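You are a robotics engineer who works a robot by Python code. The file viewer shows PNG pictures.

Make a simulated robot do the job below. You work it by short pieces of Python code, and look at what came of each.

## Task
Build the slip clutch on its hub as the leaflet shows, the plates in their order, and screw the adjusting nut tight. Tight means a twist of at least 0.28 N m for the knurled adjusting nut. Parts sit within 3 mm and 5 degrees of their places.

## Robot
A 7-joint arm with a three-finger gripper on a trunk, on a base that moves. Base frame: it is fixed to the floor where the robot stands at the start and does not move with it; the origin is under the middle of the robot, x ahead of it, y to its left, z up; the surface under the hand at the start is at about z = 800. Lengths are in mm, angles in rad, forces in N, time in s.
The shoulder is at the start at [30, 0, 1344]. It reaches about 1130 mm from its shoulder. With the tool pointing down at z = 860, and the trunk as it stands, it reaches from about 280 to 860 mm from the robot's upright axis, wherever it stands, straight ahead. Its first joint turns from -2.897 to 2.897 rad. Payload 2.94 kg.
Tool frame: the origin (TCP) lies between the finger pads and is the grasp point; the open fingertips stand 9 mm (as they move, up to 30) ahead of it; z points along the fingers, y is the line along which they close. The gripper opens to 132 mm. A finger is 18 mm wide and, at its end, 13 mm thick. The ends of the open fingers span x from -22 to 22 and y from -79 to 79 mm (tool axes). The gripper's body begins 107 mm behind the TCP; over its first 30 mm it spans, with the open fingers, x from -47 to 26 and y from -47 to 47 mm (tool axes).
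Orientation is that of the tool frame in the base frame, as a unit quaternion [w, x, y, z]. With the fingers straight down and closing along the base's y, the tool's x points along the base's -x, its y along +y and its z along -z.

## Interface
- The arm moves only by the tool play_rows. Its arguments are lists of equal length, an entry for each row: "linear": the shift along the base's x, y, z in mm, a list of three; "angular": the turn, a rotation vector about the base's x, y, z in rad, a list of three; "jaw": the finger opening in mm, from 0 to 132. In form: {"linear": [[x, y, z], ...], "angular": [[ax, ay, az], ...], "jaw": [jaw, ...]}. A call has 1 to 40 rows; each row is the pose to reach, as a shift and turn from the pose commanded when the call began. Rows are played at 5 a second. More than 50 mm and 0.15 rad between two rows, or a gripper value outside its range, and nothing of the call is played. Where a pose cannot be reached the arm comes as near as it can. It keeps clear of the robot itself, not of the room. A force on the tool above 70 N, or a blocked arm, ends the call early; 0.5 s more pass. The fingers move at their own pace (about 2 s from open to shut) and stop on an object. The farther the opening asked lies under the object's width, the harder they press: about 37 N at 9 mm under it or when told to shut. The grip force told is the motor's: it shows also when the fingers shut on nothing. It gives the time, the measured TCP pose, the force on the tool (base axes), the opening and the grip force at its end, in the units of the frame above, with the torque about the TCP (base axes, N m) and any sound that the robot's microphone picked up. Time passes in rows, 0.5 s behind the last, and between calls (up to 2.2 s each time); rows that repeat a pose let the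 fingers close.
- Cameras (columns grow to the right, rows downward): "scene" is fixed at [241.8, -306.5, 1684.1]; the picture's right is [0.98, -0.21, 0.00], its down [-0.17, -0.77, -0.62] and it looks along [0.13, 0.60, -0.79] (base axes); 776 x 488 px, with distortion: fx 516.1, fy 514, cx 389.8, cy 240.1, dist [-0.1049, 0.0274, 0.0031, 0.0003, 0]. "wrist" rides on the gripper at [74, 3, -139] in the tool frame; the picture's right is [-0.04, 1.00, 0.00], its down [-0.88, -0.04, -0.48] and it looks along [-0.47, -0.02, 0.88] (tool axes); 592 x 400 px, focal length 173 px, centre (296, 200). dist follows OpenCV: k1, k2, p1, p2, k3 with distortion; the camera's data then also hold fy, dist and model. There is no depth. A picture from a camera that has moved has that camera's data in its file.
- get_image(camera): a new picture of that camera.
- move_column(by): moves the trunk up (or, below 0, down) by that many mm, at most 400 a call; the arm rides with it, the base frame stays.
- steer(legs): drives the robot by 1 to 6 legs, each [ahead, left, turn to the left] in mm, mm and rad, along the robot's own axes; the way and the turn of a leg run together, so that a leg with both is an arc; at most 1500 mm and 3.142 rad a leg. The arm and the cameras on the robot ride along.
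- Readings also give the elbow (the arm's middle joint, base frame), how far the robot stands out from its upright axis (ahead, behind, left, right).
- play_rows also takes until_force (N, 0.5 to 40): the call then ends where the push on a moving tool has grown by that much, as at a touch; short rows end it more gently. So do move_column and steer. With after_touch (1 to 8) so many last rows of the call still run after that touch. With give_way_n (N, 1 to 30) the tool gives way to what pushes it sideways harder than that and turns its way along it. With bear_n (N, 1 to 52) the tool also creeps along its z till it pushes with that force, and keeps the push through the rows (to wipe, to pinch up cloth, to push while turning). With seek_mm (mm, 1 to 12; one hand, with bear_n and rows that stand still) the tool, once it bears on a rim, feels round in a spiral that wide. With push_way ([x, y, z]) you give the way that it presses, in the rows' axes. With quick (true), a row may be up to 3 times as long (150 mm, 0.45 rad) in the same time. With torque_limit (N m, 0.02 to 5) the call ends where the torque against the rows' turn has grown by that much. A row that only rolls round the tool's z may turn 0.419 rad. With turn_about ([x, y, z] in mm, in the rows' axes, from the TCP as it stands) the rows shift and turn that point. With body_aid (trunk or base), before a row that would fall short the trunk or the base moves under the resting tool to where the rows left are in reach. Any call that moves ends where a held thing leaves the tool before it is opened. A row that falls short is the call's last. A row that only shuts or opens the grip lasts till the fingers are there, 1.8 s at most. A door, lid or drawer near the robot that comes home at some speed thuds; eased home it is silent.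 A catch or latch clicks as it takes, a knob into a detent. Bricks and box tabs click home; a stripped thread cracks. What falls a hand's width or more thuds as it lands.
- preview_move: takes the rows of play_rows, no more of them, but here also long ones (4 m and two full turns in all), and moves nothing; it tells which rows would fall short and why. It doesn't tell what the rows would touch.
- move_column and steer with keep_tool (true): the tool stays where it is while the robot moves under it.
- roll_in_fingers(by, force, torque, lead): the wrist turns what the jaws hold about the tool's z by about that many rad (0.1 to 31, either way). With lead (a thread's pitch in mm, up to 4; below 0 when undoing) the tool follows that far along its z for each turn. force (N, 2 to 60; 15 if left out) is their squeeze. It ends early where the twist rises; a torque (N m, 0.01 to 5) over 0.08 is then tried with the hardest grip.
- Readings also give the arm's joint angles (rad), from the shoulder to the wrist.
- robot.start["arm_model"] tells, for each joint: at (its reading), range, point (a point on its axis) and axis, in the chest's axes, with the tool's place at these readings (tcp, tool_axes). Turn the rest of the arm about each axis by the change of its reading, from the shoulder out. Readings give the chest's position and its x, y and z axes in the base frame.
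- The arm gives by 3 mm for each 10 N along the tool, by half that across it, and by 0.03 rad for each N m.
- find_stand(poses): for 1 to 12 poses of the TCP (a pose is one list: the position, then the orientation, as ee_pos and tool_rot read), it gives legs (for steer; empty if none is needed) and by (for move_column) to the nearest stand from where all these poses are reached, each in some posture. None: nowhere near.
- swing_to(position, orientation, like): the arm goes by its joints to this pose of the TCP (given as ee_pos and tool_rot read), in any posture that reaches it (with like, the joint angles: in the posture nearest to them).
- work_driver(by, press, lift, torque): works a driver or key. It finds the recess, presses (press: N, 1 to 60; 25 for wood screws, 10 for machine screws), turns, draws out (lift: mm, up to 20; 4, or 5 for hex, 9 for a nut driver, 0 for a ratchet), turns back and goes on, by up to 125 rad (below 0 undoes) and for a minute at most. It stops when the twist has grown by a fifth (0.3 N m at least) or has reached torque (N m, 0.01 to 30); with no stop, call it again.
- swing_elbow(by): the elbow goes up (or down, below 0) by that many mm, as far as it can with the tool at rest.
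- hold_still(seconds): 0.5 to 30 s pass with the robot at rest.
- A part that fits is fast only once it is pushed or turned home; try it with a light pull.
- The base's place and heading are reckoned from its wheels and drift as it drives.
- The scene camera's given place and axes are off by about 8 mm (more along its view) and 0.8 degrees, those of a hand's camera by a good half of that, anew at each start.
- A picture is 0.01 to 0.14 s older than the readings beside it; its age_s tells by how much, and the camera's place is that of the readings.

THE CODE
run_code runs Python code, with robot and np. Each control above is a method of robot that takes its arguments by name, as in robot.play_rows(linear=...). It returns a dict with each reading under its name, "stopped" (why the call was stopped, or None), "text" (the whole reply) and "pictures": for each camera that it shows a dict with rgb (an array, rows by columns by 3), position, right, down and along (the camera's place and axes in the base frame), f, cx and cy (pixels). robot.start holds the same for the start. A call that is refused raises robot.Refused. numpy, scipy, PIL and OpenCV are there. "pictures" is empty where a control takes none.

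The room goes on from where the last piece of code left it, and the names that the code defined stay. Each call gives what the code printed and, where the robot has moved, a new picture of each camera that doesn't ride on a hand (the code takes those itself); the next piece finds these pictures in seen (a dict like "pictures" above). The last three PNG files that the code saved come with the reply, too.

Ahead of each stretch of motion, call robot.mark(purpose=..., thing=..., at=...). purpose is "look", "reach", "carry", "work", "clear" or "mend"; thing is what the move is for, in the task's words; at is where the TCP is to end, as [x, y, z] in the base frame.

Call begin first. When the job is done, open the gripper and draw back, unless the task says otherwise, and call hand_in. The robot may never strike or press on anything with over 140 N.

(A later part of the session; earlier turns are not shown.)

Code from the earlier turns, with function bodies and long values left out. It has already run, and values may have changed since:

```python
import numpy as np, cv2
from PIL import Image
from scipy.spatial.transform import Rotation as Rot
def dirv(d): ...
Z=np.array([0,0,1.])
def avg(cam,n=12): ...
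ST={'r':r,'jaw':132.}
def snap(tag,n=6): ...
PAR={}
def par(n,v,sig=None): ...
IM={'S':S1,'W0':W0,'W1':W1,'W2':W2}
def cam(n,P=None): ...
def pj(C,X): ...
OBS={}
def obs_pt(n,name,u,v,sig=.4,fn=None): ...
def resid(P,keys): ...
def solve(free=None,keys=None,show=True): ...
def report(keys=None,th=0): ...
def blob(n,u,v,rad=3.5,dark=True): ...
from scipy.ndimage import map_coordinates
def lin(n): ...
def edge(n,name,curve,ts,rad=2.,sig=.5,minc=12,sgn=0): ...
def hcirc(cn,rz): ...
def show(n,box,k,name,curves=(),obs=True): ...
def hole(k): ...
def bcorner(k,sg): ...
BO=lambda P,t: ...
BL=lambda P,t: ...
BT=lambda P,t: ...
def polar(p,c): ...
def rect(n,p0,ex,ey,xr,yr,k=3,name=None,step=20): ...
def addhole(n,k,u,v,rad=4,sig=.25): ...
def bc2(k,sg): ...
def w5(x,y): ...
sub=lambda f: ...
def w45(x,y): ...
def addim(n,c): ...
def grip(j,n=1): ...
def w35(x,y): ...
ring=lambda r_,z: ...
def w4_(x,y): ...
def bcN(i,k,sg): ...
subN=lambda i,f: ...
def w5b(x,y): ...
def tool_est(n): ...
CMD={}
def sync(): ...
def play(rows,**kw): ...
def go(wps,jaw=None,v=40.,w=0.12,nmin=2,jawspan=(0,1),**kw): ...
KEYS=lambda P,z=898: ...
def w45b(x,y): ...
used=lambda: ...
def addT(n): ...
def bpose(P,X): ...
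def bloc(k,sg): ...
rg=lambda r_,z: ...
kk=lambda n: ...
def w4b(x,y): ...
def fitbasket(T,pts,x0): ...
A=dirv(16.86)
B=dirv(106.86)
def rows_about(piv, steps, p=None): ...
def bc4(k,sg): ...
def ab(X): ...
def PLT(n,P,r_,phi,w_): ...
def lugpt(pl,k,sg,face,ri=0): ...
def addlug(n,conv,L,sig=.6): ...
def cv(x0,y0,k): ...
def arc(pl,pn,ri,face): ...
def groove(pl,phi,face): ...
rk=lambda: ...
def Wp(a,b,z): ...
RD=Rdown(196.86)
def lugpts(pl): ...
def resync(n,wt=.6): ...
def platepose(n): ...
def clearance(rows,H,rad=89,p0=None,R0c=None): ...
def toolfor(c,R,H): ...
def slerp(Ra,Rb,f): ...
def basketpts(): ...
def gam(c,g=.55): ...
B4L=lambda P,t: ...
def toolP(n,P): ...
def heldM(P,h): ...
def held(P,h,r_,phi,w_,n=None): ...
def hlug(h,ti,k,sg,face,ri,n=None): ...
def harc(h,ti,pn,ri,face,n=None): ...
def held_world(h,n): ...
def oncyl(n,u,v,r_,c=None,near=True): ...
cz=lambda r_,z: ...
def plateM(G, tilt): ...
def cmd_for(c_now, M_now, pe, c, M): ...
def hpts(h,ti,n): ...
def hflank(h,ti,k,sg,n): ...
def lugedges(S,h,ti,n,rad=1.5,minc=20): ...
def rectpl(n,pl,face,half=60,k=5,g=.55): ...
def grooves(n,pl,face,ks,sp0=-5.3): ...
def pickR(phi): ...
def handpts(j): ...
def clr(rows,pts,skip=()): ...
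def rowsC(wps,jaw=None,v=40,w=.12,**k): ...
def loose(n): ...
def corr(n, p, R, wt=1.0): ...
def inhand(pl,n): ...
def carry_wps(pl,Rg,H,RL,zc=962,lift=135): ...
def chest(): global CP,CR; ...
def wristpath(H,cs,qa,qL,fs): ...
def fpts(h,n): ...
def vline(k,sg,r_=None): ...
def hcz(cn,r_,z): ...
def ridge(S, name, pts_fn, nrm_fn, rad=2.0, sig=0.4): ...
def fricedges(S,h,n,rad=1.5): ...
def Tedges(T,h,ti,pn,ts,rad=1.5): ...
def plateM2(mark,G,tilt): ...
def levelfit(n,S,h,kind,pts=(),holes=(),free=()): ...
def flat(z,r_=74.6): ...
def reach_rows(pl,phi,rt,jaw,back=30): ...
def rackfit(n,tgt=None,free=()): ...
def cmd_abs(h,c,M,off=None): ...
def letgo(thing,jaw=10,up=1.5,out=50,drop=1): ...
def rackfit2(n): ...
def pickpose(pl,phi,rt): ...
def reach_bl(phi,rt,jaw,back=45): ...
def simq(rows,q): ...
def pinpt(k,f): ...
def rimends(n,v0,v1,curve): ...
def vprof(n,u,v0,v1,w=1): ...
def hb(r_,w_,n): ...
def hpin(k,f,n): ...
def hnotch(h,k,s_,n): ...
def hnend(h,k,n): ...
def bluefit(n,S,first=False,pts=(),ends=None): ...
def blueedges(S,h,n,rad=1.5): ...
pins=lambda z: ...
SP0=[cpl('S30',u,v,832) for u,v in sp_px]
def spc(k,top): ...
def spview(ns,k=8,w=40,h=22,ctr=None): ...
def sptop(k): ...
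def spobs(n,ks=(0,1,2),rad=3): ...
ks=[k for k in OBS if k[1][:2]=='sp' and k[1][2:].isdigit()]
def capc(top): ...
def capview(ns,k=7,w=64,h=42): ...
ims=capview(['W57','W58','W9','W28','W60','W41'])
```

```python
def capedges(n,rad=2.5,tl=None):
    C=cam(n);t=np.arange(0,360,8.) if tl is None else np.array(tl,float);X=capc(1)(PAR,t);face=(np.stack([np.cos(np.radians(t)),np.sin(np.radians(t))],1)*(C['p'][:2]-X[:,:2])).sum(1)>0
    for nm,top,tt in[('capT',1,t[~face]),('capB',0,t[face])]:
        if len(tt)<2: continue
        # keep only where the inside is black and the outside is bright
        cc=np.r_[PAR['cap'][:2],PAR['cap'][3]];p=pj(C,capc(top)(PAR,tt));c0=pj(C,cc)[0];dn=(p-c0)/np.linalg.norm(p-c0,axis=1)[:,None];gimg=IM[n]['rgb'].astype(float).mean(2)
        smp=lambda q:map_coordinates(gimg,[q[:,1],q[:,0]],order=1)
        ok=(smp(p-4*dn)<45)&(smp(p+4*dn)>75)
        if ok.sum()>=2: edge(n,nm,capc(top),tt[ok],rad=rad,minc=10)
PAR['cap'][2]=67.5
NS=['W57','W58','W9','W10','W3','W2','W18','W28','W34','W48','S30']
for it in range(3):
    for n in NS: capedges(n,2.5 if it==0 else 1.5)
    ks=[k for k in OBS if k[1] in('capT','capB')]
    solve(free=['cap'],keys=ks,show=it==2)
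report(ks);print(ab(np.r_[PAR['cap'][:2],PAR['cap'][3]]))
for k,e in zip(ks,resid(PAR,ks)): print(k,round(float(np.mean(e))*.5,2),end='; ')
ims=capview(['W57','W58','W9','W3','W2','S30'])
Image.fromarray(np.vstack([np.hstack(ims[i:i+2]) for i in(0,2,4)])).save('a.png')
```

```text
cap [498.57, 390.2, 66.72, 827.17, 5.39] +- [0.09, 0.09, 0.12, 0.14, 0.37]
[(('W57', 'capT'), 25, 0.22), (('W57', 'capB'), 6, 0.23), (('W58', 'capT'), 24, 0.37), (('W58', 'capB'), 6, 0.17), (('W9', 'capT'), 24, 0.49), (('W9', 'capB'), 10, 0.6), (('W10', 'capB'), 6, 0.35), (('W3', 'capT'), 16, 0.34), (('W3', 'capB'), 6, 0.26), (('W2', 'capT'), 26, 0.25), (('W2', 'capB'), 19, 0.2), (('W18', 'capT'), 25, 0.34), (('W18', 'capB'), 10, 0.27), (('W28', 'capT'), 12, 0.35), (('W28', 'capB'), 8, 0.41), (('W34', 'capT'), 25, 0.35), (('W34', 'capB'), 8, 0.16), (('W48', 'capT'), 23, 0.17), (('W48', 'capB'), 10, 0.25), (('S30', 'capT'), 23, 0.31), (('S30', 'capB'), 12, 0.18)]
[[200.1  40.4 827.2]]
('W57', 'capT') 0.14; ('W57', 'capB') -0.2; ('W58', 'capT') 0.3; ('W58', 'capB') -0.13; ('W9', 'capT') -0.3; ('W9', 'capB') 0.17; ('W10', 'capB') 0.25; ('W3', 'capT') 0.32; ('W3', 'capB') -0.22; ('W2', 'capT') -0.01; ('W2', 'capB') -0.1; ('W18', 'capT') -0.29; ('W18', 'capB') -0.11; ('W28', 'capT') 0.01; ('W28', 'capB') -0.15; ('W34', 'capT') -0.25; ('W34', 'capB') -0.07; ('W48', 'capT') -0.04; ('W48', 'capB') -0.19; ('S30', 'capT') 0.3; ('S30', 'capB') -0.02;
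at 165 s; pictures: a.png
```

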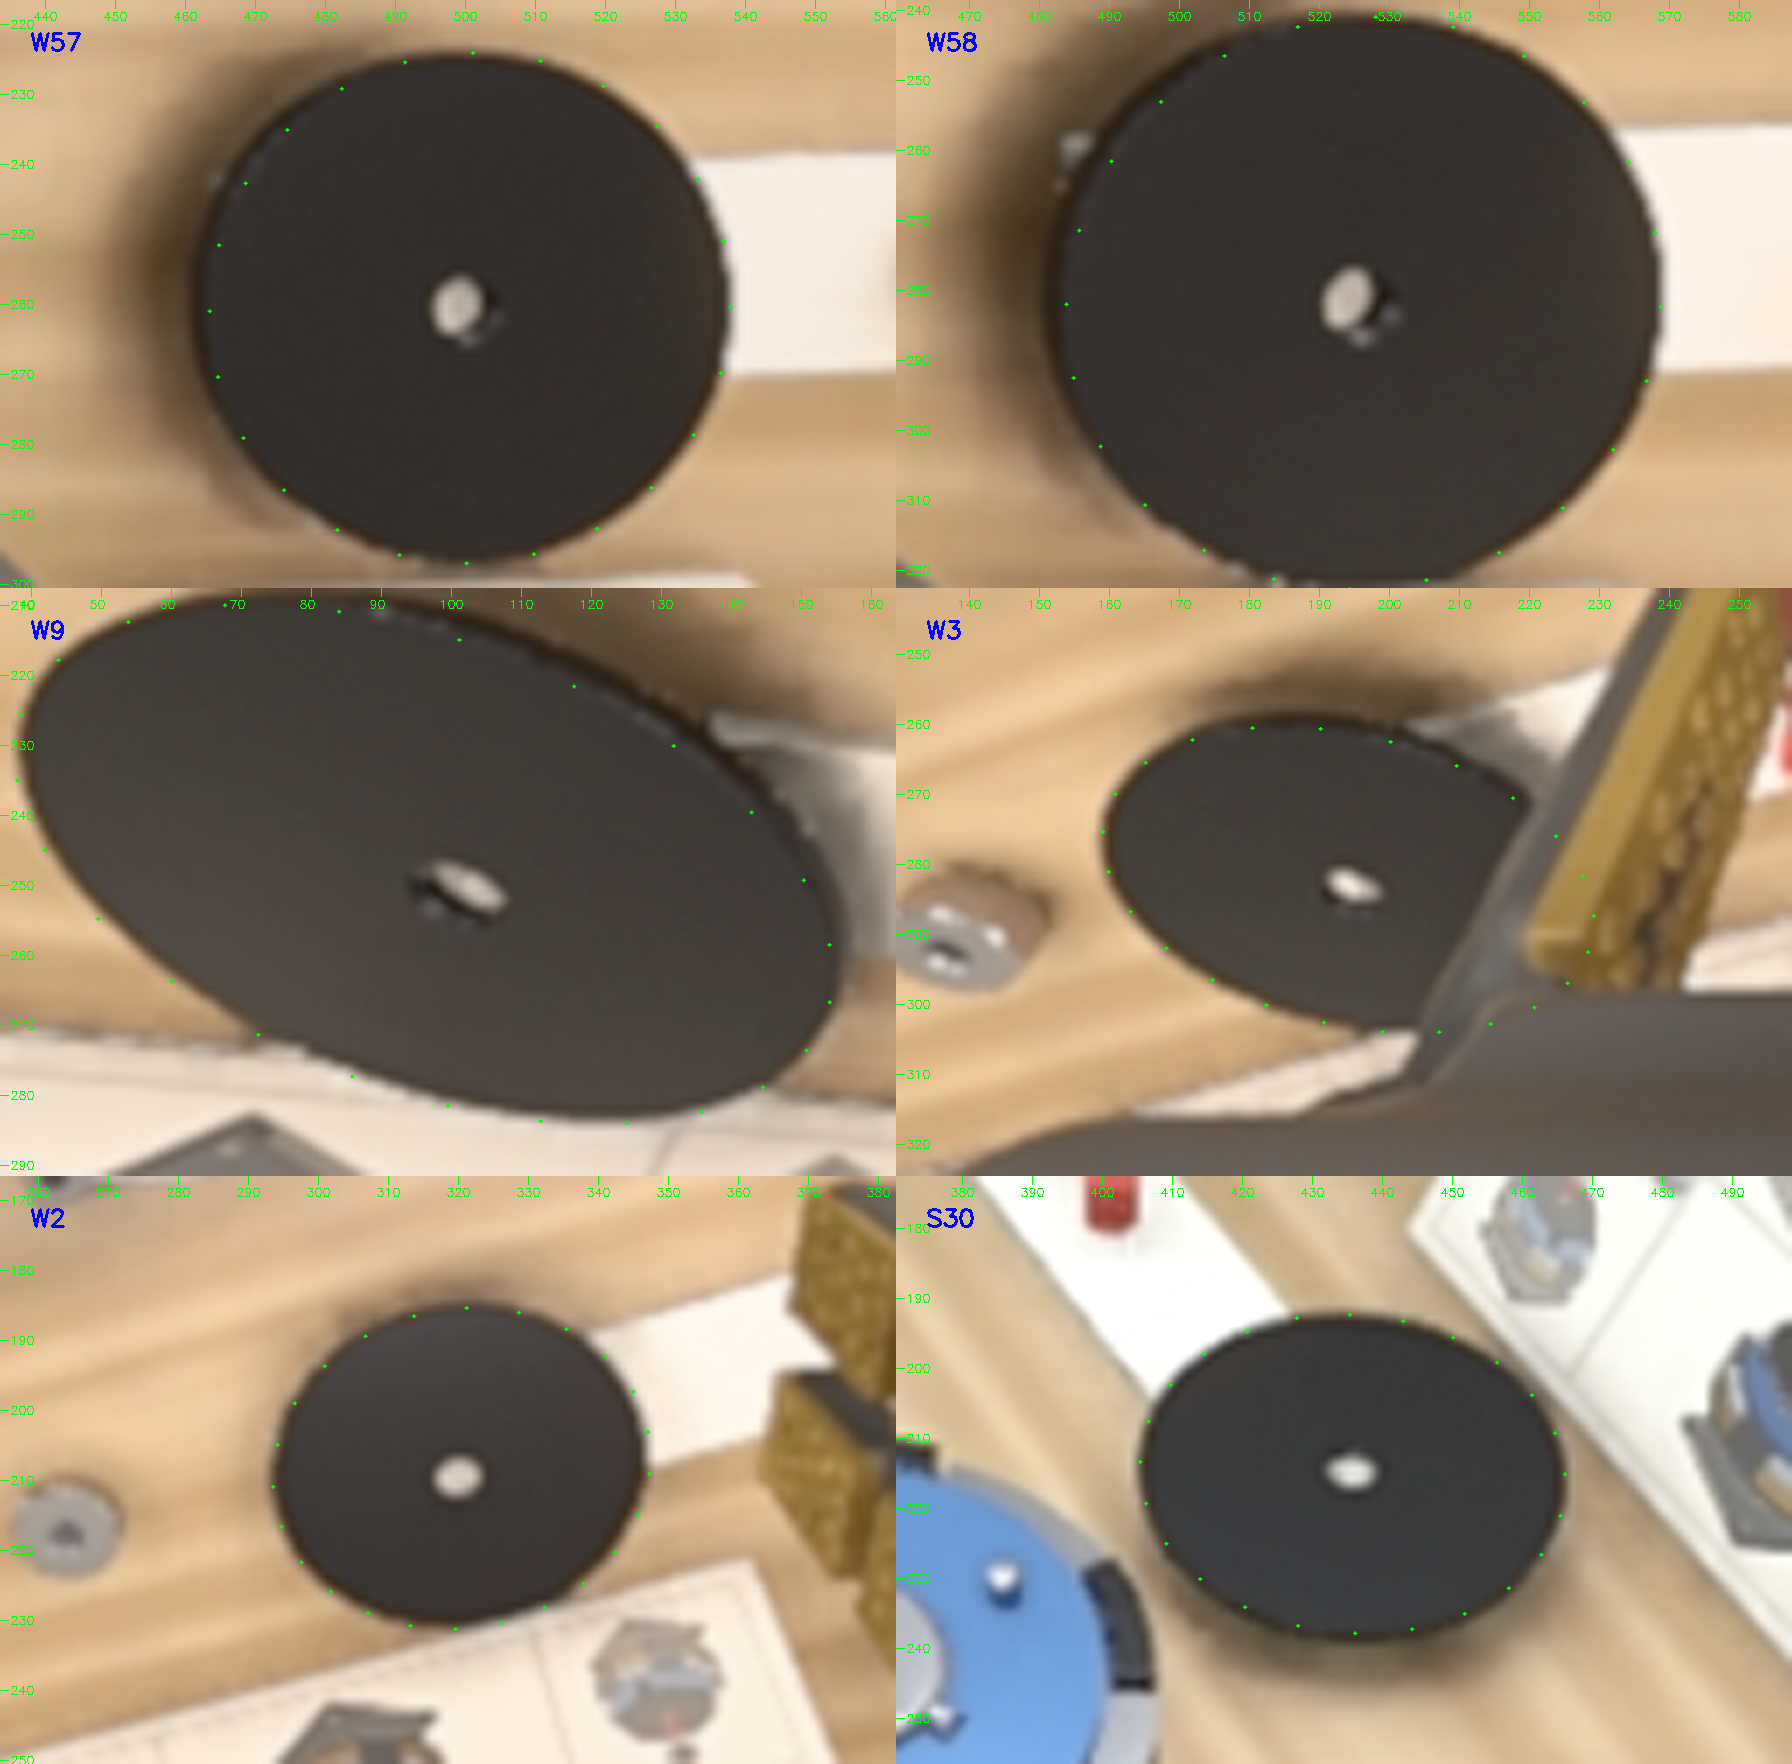

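```python
s2=sptop(2)(PAR)[0];R0c=CMD['R'];a_,b_,_=ab(s2)[0]
pg=np.r_[s2[:2],846.5]-B*.5
wps=[(Wp(10,138,945),slerp(R0c,RD,.15)),(Wp(95,180,960),slerp(R0c,RD,.6)),(Wp(a_-8,b_,915),slerp(R0c,RD,.97)),(pg+Z*26,RD)]
rows=rowsC(wps,32,v=40,w=.125);print(len(rows['jaw']),clr(rows,handpts(32)));pv=robot.preview_move(**rows);print(pv['text']);chest();print(np.round(simq(rows,np.array(ST['r']['joint angles']))[::3],2))
if 'every row' in pv['text']:
    robot.mark(purpose='reach',thing='first red spring',at=pg.tolist())
    r=play(rows)
    n='W64';addim(n,snap(n));loose(n);addim('S31',avg('scene',8))
    show(n,(130,120,430,260),6,'a.png',[np.vstack([spc(j,t)(PAR,np.arange(0,360,30.)) for j in range(3) for t in(0,1)]),capc(1)],False)
```

```text
14 [7, 14, 28, 42, 55, 69, 81, 89, 98, 105, 94, 81, 53, 38]
every row is in reach
[[-0.86  0.78  0.69  1.39 -1.03  1.55  1.33  0.  ]
 [-0.82  0.58  0.65  1.47 -0.92  1.3   1.17  0.  ]
 [-0.71  0.49  0.58  1.46 -0.74  1.05  0.92  0.  ]
 [-0.56  0.54  0.5   1.37 -0.4   0.84  0.54  0.  ]
 [-0.43  0.68  0.48  1.25 -0.02  0.73  0.15  0.  ]]
t 168.6 p [453.0, 531.4, 874.1] F [-0.5, -0.1, 0.5] T [-0.02, 0.0, -0.01] w 31.6 g 0.1 q [-0.426, 0.684, 0.49, 1.265, 0.009, 0.693, 0.129] stop None
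   ["joints allow a turn about the tool's z of: [2.793, -3.142]"]
   meas-cmd [-1.57 -1.59  1.6 ] [ 0.36 -0.06 -0.18]
at 169 s; pictures: scene, a.png
```

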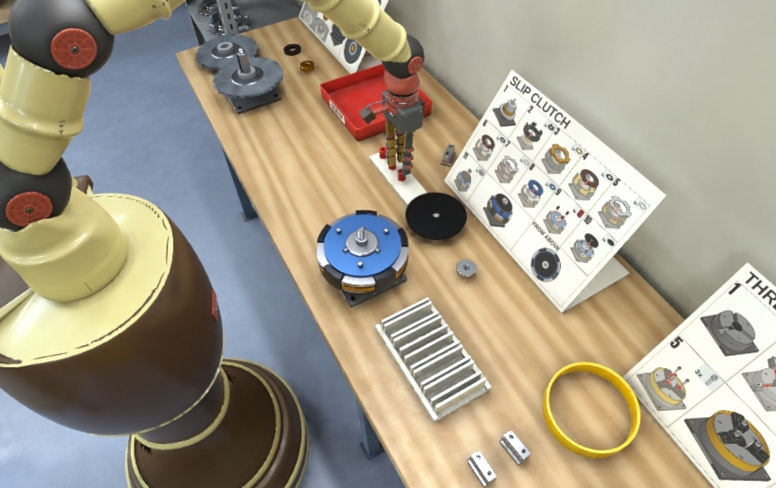

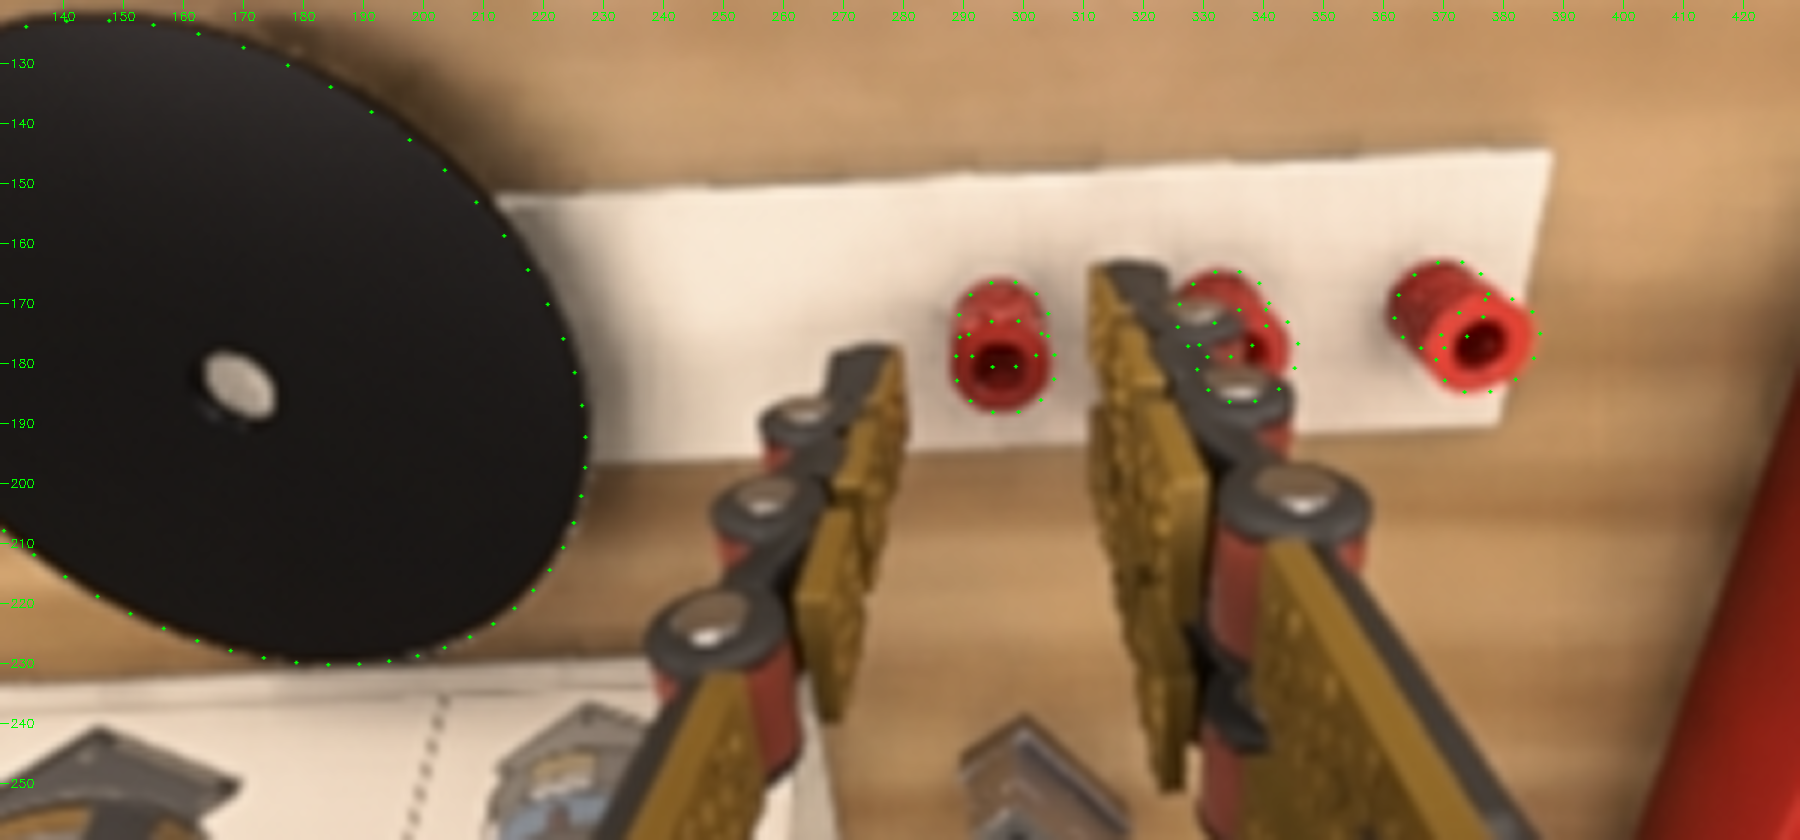

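```python
n='W64';spobs(n,[0,2],5.5);capedges(n,1.5)
par('spb',[5.2],[1])
def spbore(k): return lambda P,t:np.stack([P['sp%d'%k][0]+P['spb'][0]*np.cos(np.radians(t)),P['sp%d'%k][1]+P['spb'][0]*np.sin(np.radians(t)),np.full(len(t),P['spd'][1])],1)
def spedges(n,k):
    C=cam(n);t=np.arange(0,360,15.);X=spc(k,1)(PAR,t);cs=(np.stack([np.cos(np.radians(t)),np.sin(np.radians(t))],1)*(C['p'][:2]-X[:,:2])).sum(1)/np.linalg.norm(C['p'][:2]-X[:,:2],axis=1)
    edge(n,'spT%d'%k,spc(k,1),t[cs<-.15],rad=1.3,minc=12);edge(n,'spB%d'%k,spc(k,0),t[cs>.15],rad=1.5,minc=12);edge(n,'spI%d'%k,spbore(k),t,rad=1.3,minc=8)
for it in range(2):
    spedges(n,0);spedges(n,2)
    ks=kk(n)+[k for k in OBS if k[0]!=n and k[1][:2]=='sp' and k[1][2:].isdigit()]
    solve(free=['dp_'+n,'sp0','sp1','sp2','spd','spb'],keys=ks,show=it==1)
report(kk(n));pe,Re=tool_est(n);print('true-cmd',pe-CMD['p'],Rot.from_matrix(Re@CMD['R'].T).as_rotvec(degrees=True))
```

```text
dp_W64 [0.0, 0.33, 0.39, 0.0, 0.0, 0.0] +- [0.45, 0.45, 0.34, 0.0, 0.0, 0.0]
sp0 [428.44, 619.41] +- [0.35, 0.34]
sp1 [441.23, 576.79] +- [0.54, 0.41]
sp2 [454.54, 533.37] +- [0.31, 0.21]
spd [9.52, 832.61, 809.39] +- [0.14, 0.34, 0.8]
spb [4.85] +- [0.09]
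[(('W64', 'sp0'), 2, 0.18), (('W64', 'sp2'), 2, 0.27), (('W64', 'capT'), 24, 0.38), (('W64', 'capB'), 7, 0.16), (('W64', 'spT0'), 12, 0.16), (('W64', 'spB0'), 10, 0.16), (('W64', 'spI0'), 24, 0.13), (('W64', 'spT2'), 11, 0.08), (('W64', 'spB2'), 10, 0.08), (('W64', 'spI2'), 24, 0.13)]
true-cmd [-1.45 -0.49  1.03] [ 0.42 -0.06 -0.15]
at 169 s; pictures: none, as the robot has not moved
```

```python
pg=np.r_[PAR['sp2'],847]-B*.4
pc,Rc=corr('W64',pg,RD,.3)
r=go([(pc,Rc)],jaw=27,v=12)
r=grip(9)
n='W65';addim(n,snap(n));loose(n);addim('S32',avg('scene',8))
spobs(n,[0],6);capedges(n,2);spedges(n,0);solve(free=['dp_'+n],keys=kk(n));pe,Re=tool_est(n);print('true-cmd',pe-CMD['p'],Rot.from_matrix(Re@CMD['R'].T).as_rotvec(degrees=True),'spring in tool',Re.T@(sptop(2)(PAR)[0]-pe))
show(n,(250,140,410,230),11,'a.png',[np.vstack([spc(j,t)(PAR,np.arange(0,360,30.)) for j in range(3) for t in(0,1)]),capc(1)],False);
```

```text
t 169.8 p [455.6, 532.6, 846.7] F [-0.2, -0.3, 0.4] T [-0.01, 0.03, 0.01] w 27.3 g 0.1 q [-0.426, 0.733, 0.496, 1.236, 0.007, 0.672, 0.131] stop None
   ["joints allow a turn about the tool's z of: [2.793, -3.142]"]
   meas-cmd [ 0.5  -0.53  0.01] [ 0.19  0.34 -0.22]
t 171.0 p [455.6, 532.8, 846.6] F [0.2, 0.4, 0.1] T [0.02, 0.03, 0.0] w 19.0 g 33.4 q [-0.426, 0.735, 0.496, 1.236, 0.007, 0.674, 0.133] stop None
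   ['mean force: [-0.1, -0.16, 0.12]', "joints allow a turn about the tool's z of: [2.793, -3.142]"]
   meas-cmd [ 0.5  -0.33 -0.09] [ 0.19  0.34 -0.35]
dp_W65 [-0.16, -0.5, 0.64, 0.0, 0.0, 0.0] +- [0.35, 0.41, 0.22, 0.0, 0.0, 0.0]
true-cmd [-0.25  0.06 -0.3 ] [ 0.27  0.33 -0.13] spring in tool [ 0.17  0.2  13.78]
at 171 s; pictures: scene, a.png
```

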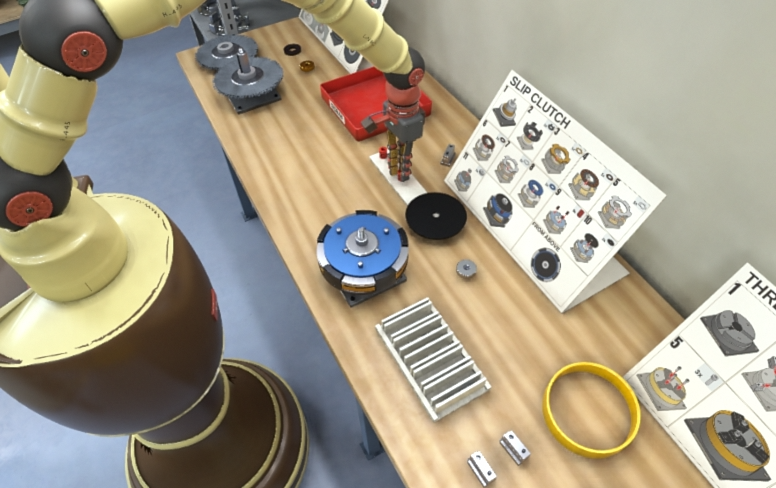

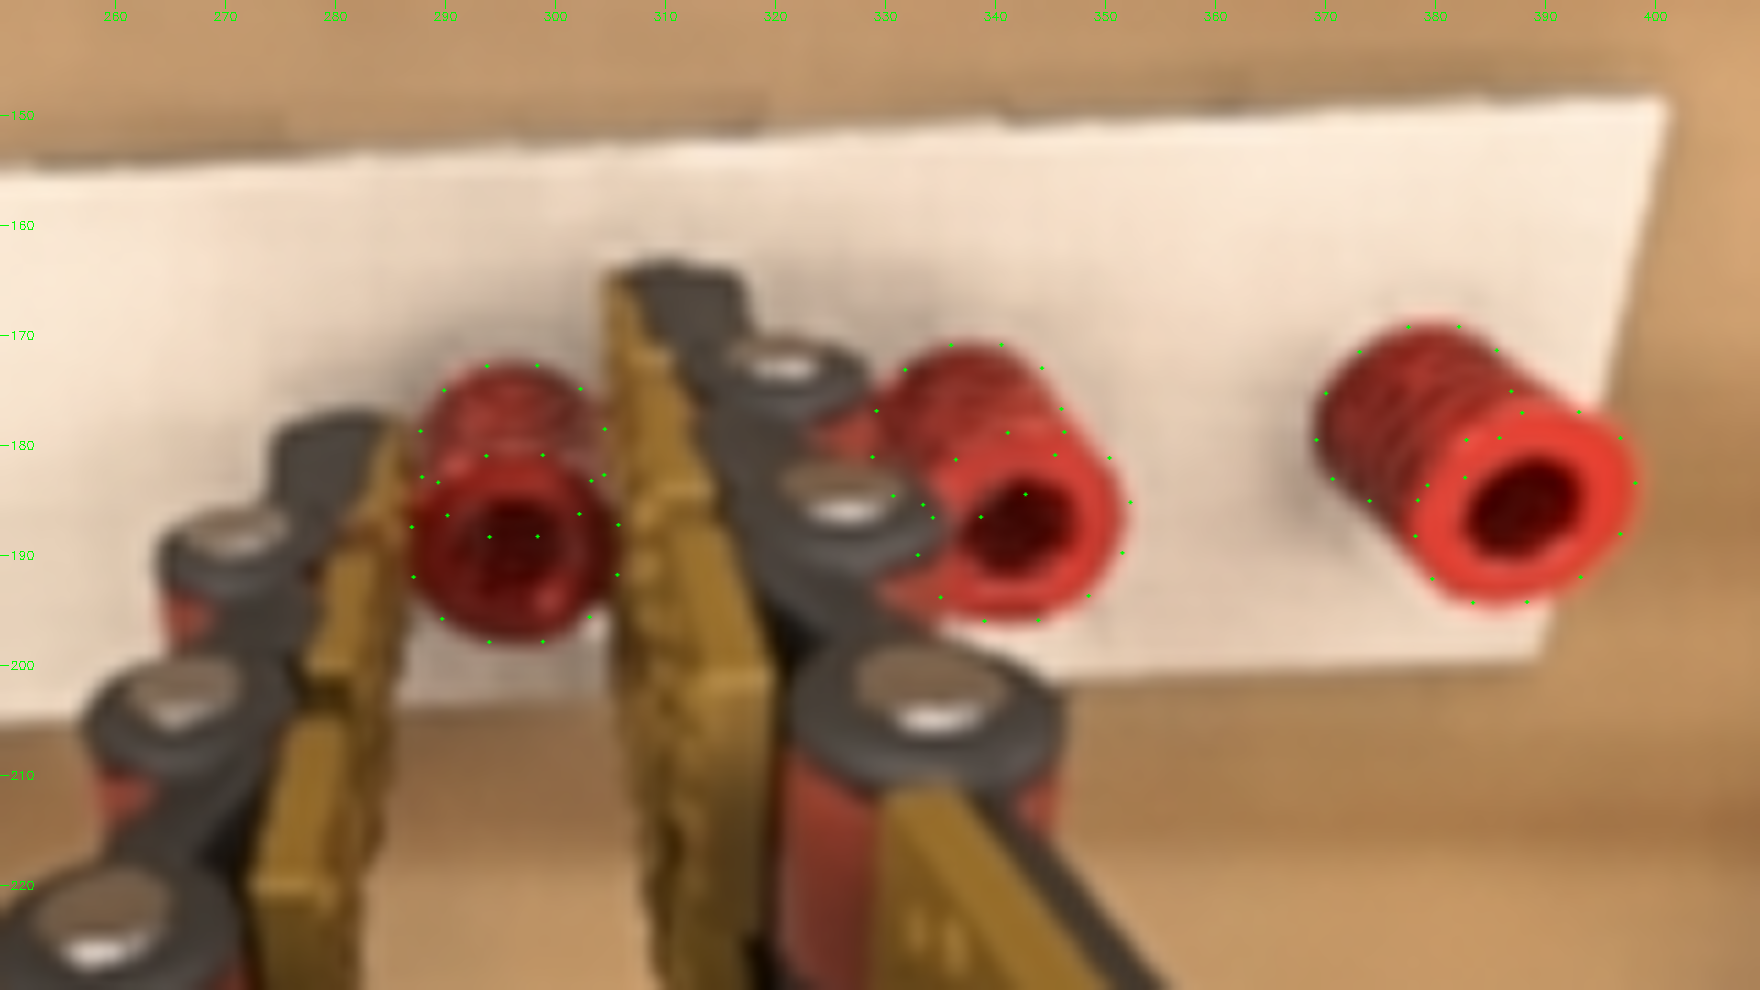

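```python
par('pinw',[*PAR['hub'],54.2,136.86,905.],[.5,.5,1,1,2])
def pinw(k,dz=0): return lambda P:np.array([[*(P['pinw'][:2]+P['pinw'][2]*dirv(P['pinw'][3]+120*k)[:2]),P['pinw'][4]+dz]])
def sppts(): return np.array([[9.5*np.cos(t),9.5*np.sin(t),37] for t in np.arange(0,6.28,.5)])
def addslow(rows,ds,jaw):
    L=np.array(rows['linear'][-1])
    for d in ds: rows['linear'].append((L+d).tolist());rows['angular'].append(rows['angular'][-1]);rows['jaw'].append(jaw)
    return rows
P1=pinw(1)(PAR)[0];print(ab(P1))
a_,b_,_=ab(P1)[0];a0,b0,_=ab(CMD['p'])[0]
wps=[(Wp(a0,b0,872),RD),(Wp(a0*.78,b0*.72,955),RD),(Wp(60,22,996),RD),(Wp(a_+14,b_+8,988),RD),(Wp(a_,b_,958),RD)]
rows=addslow(rowsC(wps,9,v=40),[-Z*5,-Z*8.5,-Z*10.5],9);print(len(rows['jaw']),clr(rows,handpts(19)),clr(rows,sppts()));pv=robot.preview_move(**rows);print(pv['text'])
if 'every row' in pv['text']:
    robot.mark(purpose='carry',thing='first red spring',at=np.r_[P1[:2],932].tolist())
    r=play(rows)
    n='W66';addim(n,snap(n));loose(n);addim('S33',avg('scene',8))
    show(n,(210,90,410,260),9,'a.png',[np.vstack([pinw(k,dz)(PAR) for k in range(3) for dz in(0,-10)]),flat(895,74.3),flat(901,30),basketpts()],False)
    show('S33',(315,200,405,290),12,'b.png',[np.vstack([pinw(k,dz)(PAR) for k in range(3) for dz in(0,-10)])],False)
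```

```text
[[-27.1 -46.9 905. ]]
15 [15, 34, 66, 99, 81, 66, 65, 50, 26, 22, 16, 14, 9, 6, 4] [7, 26, 58, 91, 87, 65, 59, 46, 22, 17, 22, 8, 5, 5, 5]
every row is in reach
t 174.6 p [306.2, 240.0, 947.5] F [-0.2, -0.1, 0.4] T [-0.01, 0.01, -0.02] w 19.0 g 33.8 q [0.031, 0.148, 0.66, 1.833, 0.003, 0.503, -0.325] stop None
   ["joints allow a turn about the tool's z of: [3.316, -2.618]"]
   meas-cmd [-0.26 -1.02  0.  ] [ 0.06  0.36 -0.31]
at 175 s; pictures: scene, a.png, b.png
```

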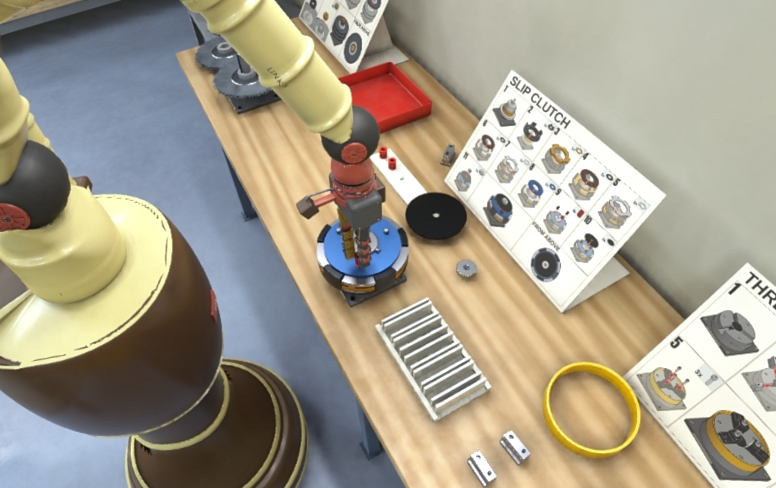

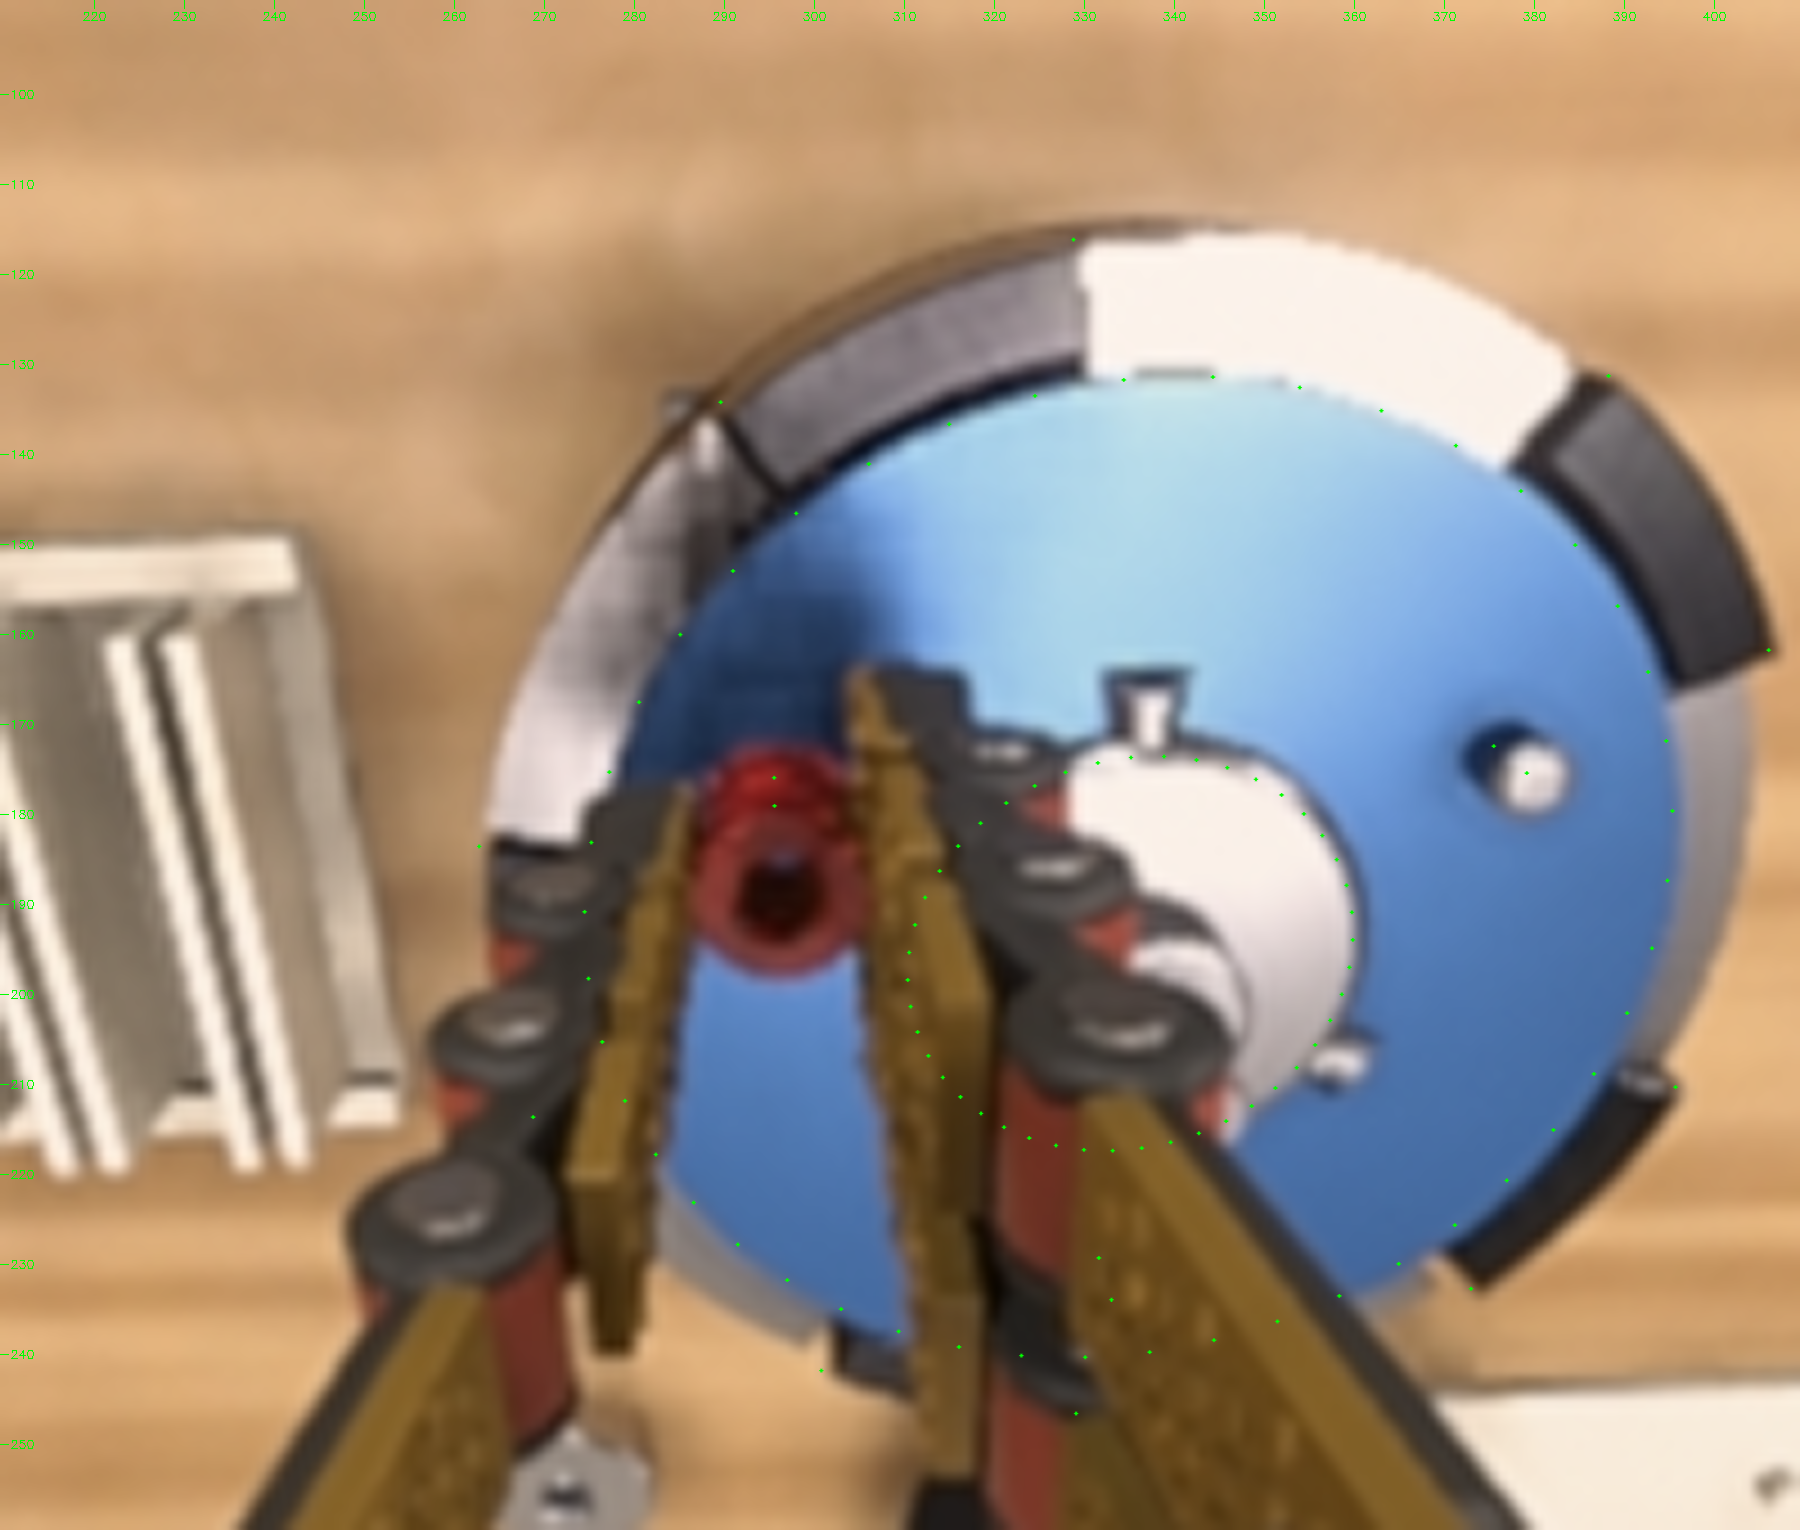

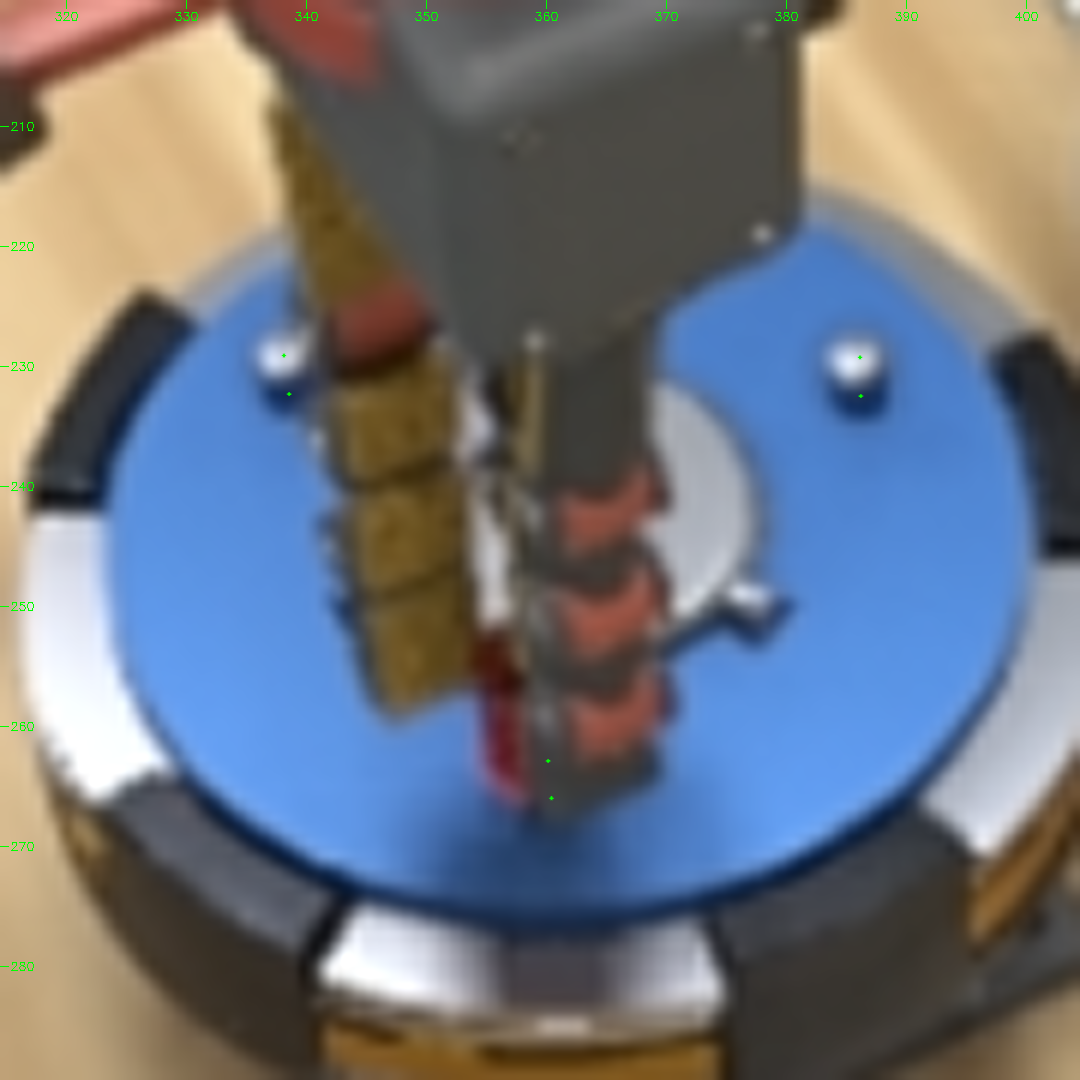

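```python
par('blw',[74.6,895.],[1,.7])
def blrim(P,t): return np.stack([P['pinw'][0]+P['blw'][0]*np.cos(np.radians(t)),P['pinw'][1]+P['blw'][0]*np.sin(np.radians(t)),np.full(len(t),P['blw'][1])],1)
def pinc(k,top): return lambda P,t:pinw(k,0 if top else -10)(P)+4*np.stack([np.cos(np.radians(t)),np.sin(np.radians(t)),0*t],1)
for k in range(3):
    u,v=pj(cam('S30'),pinw(k)(PAR))[0];b=blob('S30',u,v,3,False);obs_pt('S30','pw%d'%k,b[1],b[2],.4,pinw(k));print(np.round([u,v,b[1],b[2]],2))
par('blwS',[75.],[1])
def blrimS(P,t): return np.stack([P['pinw'][0]+P['blwS'][0]*np.cos(np.radians(t)),P['pinw'][1]+P['blwS'][0]*np.sin(np.radians(t)),np.full(len(t),P['blw'][1])],1)
edge('S30','blw',blrimS,np.r_[0:360:8],rad=1.2,minc=15)
def vis(n,curve,ts,boxes):
    uv=pj(cam(n),curve(PAR,np.array(ts,float)));ok=np.ones(len(uv),bool)
    for x0,y0,x1,y1 in boxes: ok&=~((uv[:,0]>x0)&(uv[:,0]<x1)&(uv[:,1]>y0)&(uv[:,1]<y1))
    return np.array(ts,float)[ok]
FB=[(262,174,290,300),(302,160,322,300),(300,168,335,300),(300,195,352,300),(300,225,375,300),(245,195,290,300),(215,225,290,300),(284,168,308,200)]
def hubfit(n,pk=(),free=(),boxes=FB):
    for it in range(2):
        edge(n,'blw',blrim,vis(n,blrim,np.r_[0:360:6],boxes),rad=1.8 if it==0 else 1.2,minc=15)
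        for k in pk:
            C=cam(n);t=np.arange(0,360,20.);X=pinc(k,1)(PAR,t);cs=(np.stack([np.cos(np.radians(t)),np.sin(np.radians(t))],1)*(C['p'][:2]-X[:,:2])).sum(1)/np.linalg.norm(C['p'][:2]-X[:,:2],axis=1)
            edge(n,'pT%d'%k,pinc(k,1),t,rad=1.3,minc=15);edge(n,'pB%d'%k,pinc(k,0),t[cs>.2],rad=1.3,minc=12)
        ks=kk(n)+([k for k in OBS if k[0]!=n and k[1][:2] in('pw','pT','pB') or (k[0]!=n and k[1]=='blw')] if free else [])
        solve(free=['dp_'+n]+list(free),keys=ks,show=it==1)
    report(ks);pe,Re=tool_est(n);print('true-cmd',pe-CMD['p'],Rot.from_matrix(Re@CMD['R'].T).as_rotvec(degrees=True));return pe,Re
pe,Re=hubfit('W66',[0],['pinw','blw','blwS'])
par('hs',[.17,.2,13.8],[.7,.5,.7])
def hsc(n,r_,dz): return lambda P,t:toolP(n,P)[0]+(P['hs']+np.stack([r_*np.cos(np.radians(t)),r_*np.sin(np.radians(t)),0*t+dz],1))@toolP(n,P)[1].T
def hsfit(n):
    edge(n,'hsT',hsc(n,9.5,0),np.r_[130:231:12],rad=1.3,minc=10);edge(n,'hsI',hsc(n,4.85,0),np.r_[0:360:20],rad=1.3,minc=8);edge(n,'hsB',hsc(n,9.5,23.2),np.r_[-50:51:12],rad=1.3,minc=10)
    solve(free=['hs'],keys=[k for k in kk(n) if k[1][:2]=='hs']);report([k for k in kk(n) if k[1][:2]=='hs'])
    pe,Re=tool_est(n);return pe+Re@(PAR['hs']+[0,0,23.2])
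sb=hsfit('W66');d=sb-pinw(1)(PAR)[0];print('spring bottom - pin top (a,b,z)',np.round([d@A,d@B,d[2]],2), 'pin ctr',ab(np.r_[PAR['pinw'][:2],0]))
```

```text
[338.12 229.09 337.91 229.26]
[360.14 262.87 359.57 262.96]
[386.13 229.24 385.63 229.73]
dp_W66 [-0.13, -0.24, -0.38, -0.0, 0.0, -0.0] +- [0.56, 0.57, 0.71, 0.0, 0.0, 0.0]
pinw [318.72, 293.52, 54.12, 136.51, 904.56] +- [0.21, 0.36, 0.32, 0.38, 0.67]
blw [75.15, 895.11] +- [0.33, 0.48]
blwS [75.26] +- [0.18]
[(('W66', 'blw'), 26, 0.37), (('W66', 'pT0'), 15, 0.38), (('W66', 'pB0'), 8, 0.19), (('S30', 'pw0'), 2, 0.24), (('S30', 'pw1'), 2, 0.26), (('S30', 'pw2'), 2, 0.39), (('S30', 'blw'), 38, 0.22)]
true-cmd [-0.23 -0.27 -0.93] [-0.02  0.39 -0.25]
hs [0.15, 0.08, 13.58] +- [0.29, 0.14, 0.59]
[(('W66', 'hsT'), 9, 0.08), (('W66', 'hsI'), 18, 0.35), (('W66', 'hsB'), 8, 0.37)]
spring bottom - pin top (a,b,z) [-0.29 -0.03  5.22] pin ctr [[-0.1 -0.   0. ]]
at 175 s; pictures: none, as the robot has not moved
```

```python
def setdown(d,drop):
    c=-(d*[1,1,0])
    ds=[c-Z*3,c-Z*6.5,c-Z*10.5,c-Z*(drop-1.5),c-Z*drop]
    return play(dict(linear=[x.tolist() for x in ds],angular=[[0,0,0]]*len(ds),jaw=[9]*len(ds)),until_force=6)
r=setdown(d,15.4)
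n='W67';addim(n,snap(n));loose(n)
pe,Re=hubfit(n,[0]);sb=hsfit(n);d=sb-pinw(1,-9.6)(PAR)[0];print('spring bottom - seat (a,b,z)',np.round([d@A,d@B,d[2]],2))
show(n,(240,120,420,240),9,'a.png',[np.vstack([pinw(k,dz)(PAR) for k in range(3) for dz in(0,-10)])],False);
```

```text
t 175.8 p [306.2, 241.0, 935.6] F [-2.6, 0.4, 4.0] T [0.01, 0.05, -0.01] w 19.0 g 33.6 q [0.033, 0.171, 0.672, 1.82, 0.005, 0.482, -0.326] stop None
   ["joints allow a turn about the tool's z of: [3.316, -2.618]"]
   meas-cmd [-0.53 -0.14  3.5 ] [ 0.06  0.36 -0.18]
dp_W67 [0.64, 0.53, 0.12, 0.0, -0.0, -0.0] +- [0.46, 0.47, 0.51, 0.0, 0.0, 0.0]
[(('W67', 'blw'), 27, 0.32), (('W67', 'pT0'), 15, 0.37), (('W67', 'pB0'), 8, 0.2)]
true-cmd [-0.42 -0.49  1.71] [ 0.15  0.39 -0.31]
hs [0.65, 0.18, 13.27] +- [0.29, 0.15, 0.59]
[(('W67', 'hsT'), 9, 0.28), (('W67', 'hsI'), 16, 0.41), (('W67', 'hsB'), 9, 0.39)]
spring bottom - seat (a,b,z) [-0.72  0.04  2.38]
at 176 s; pictures: scene, a.png
```

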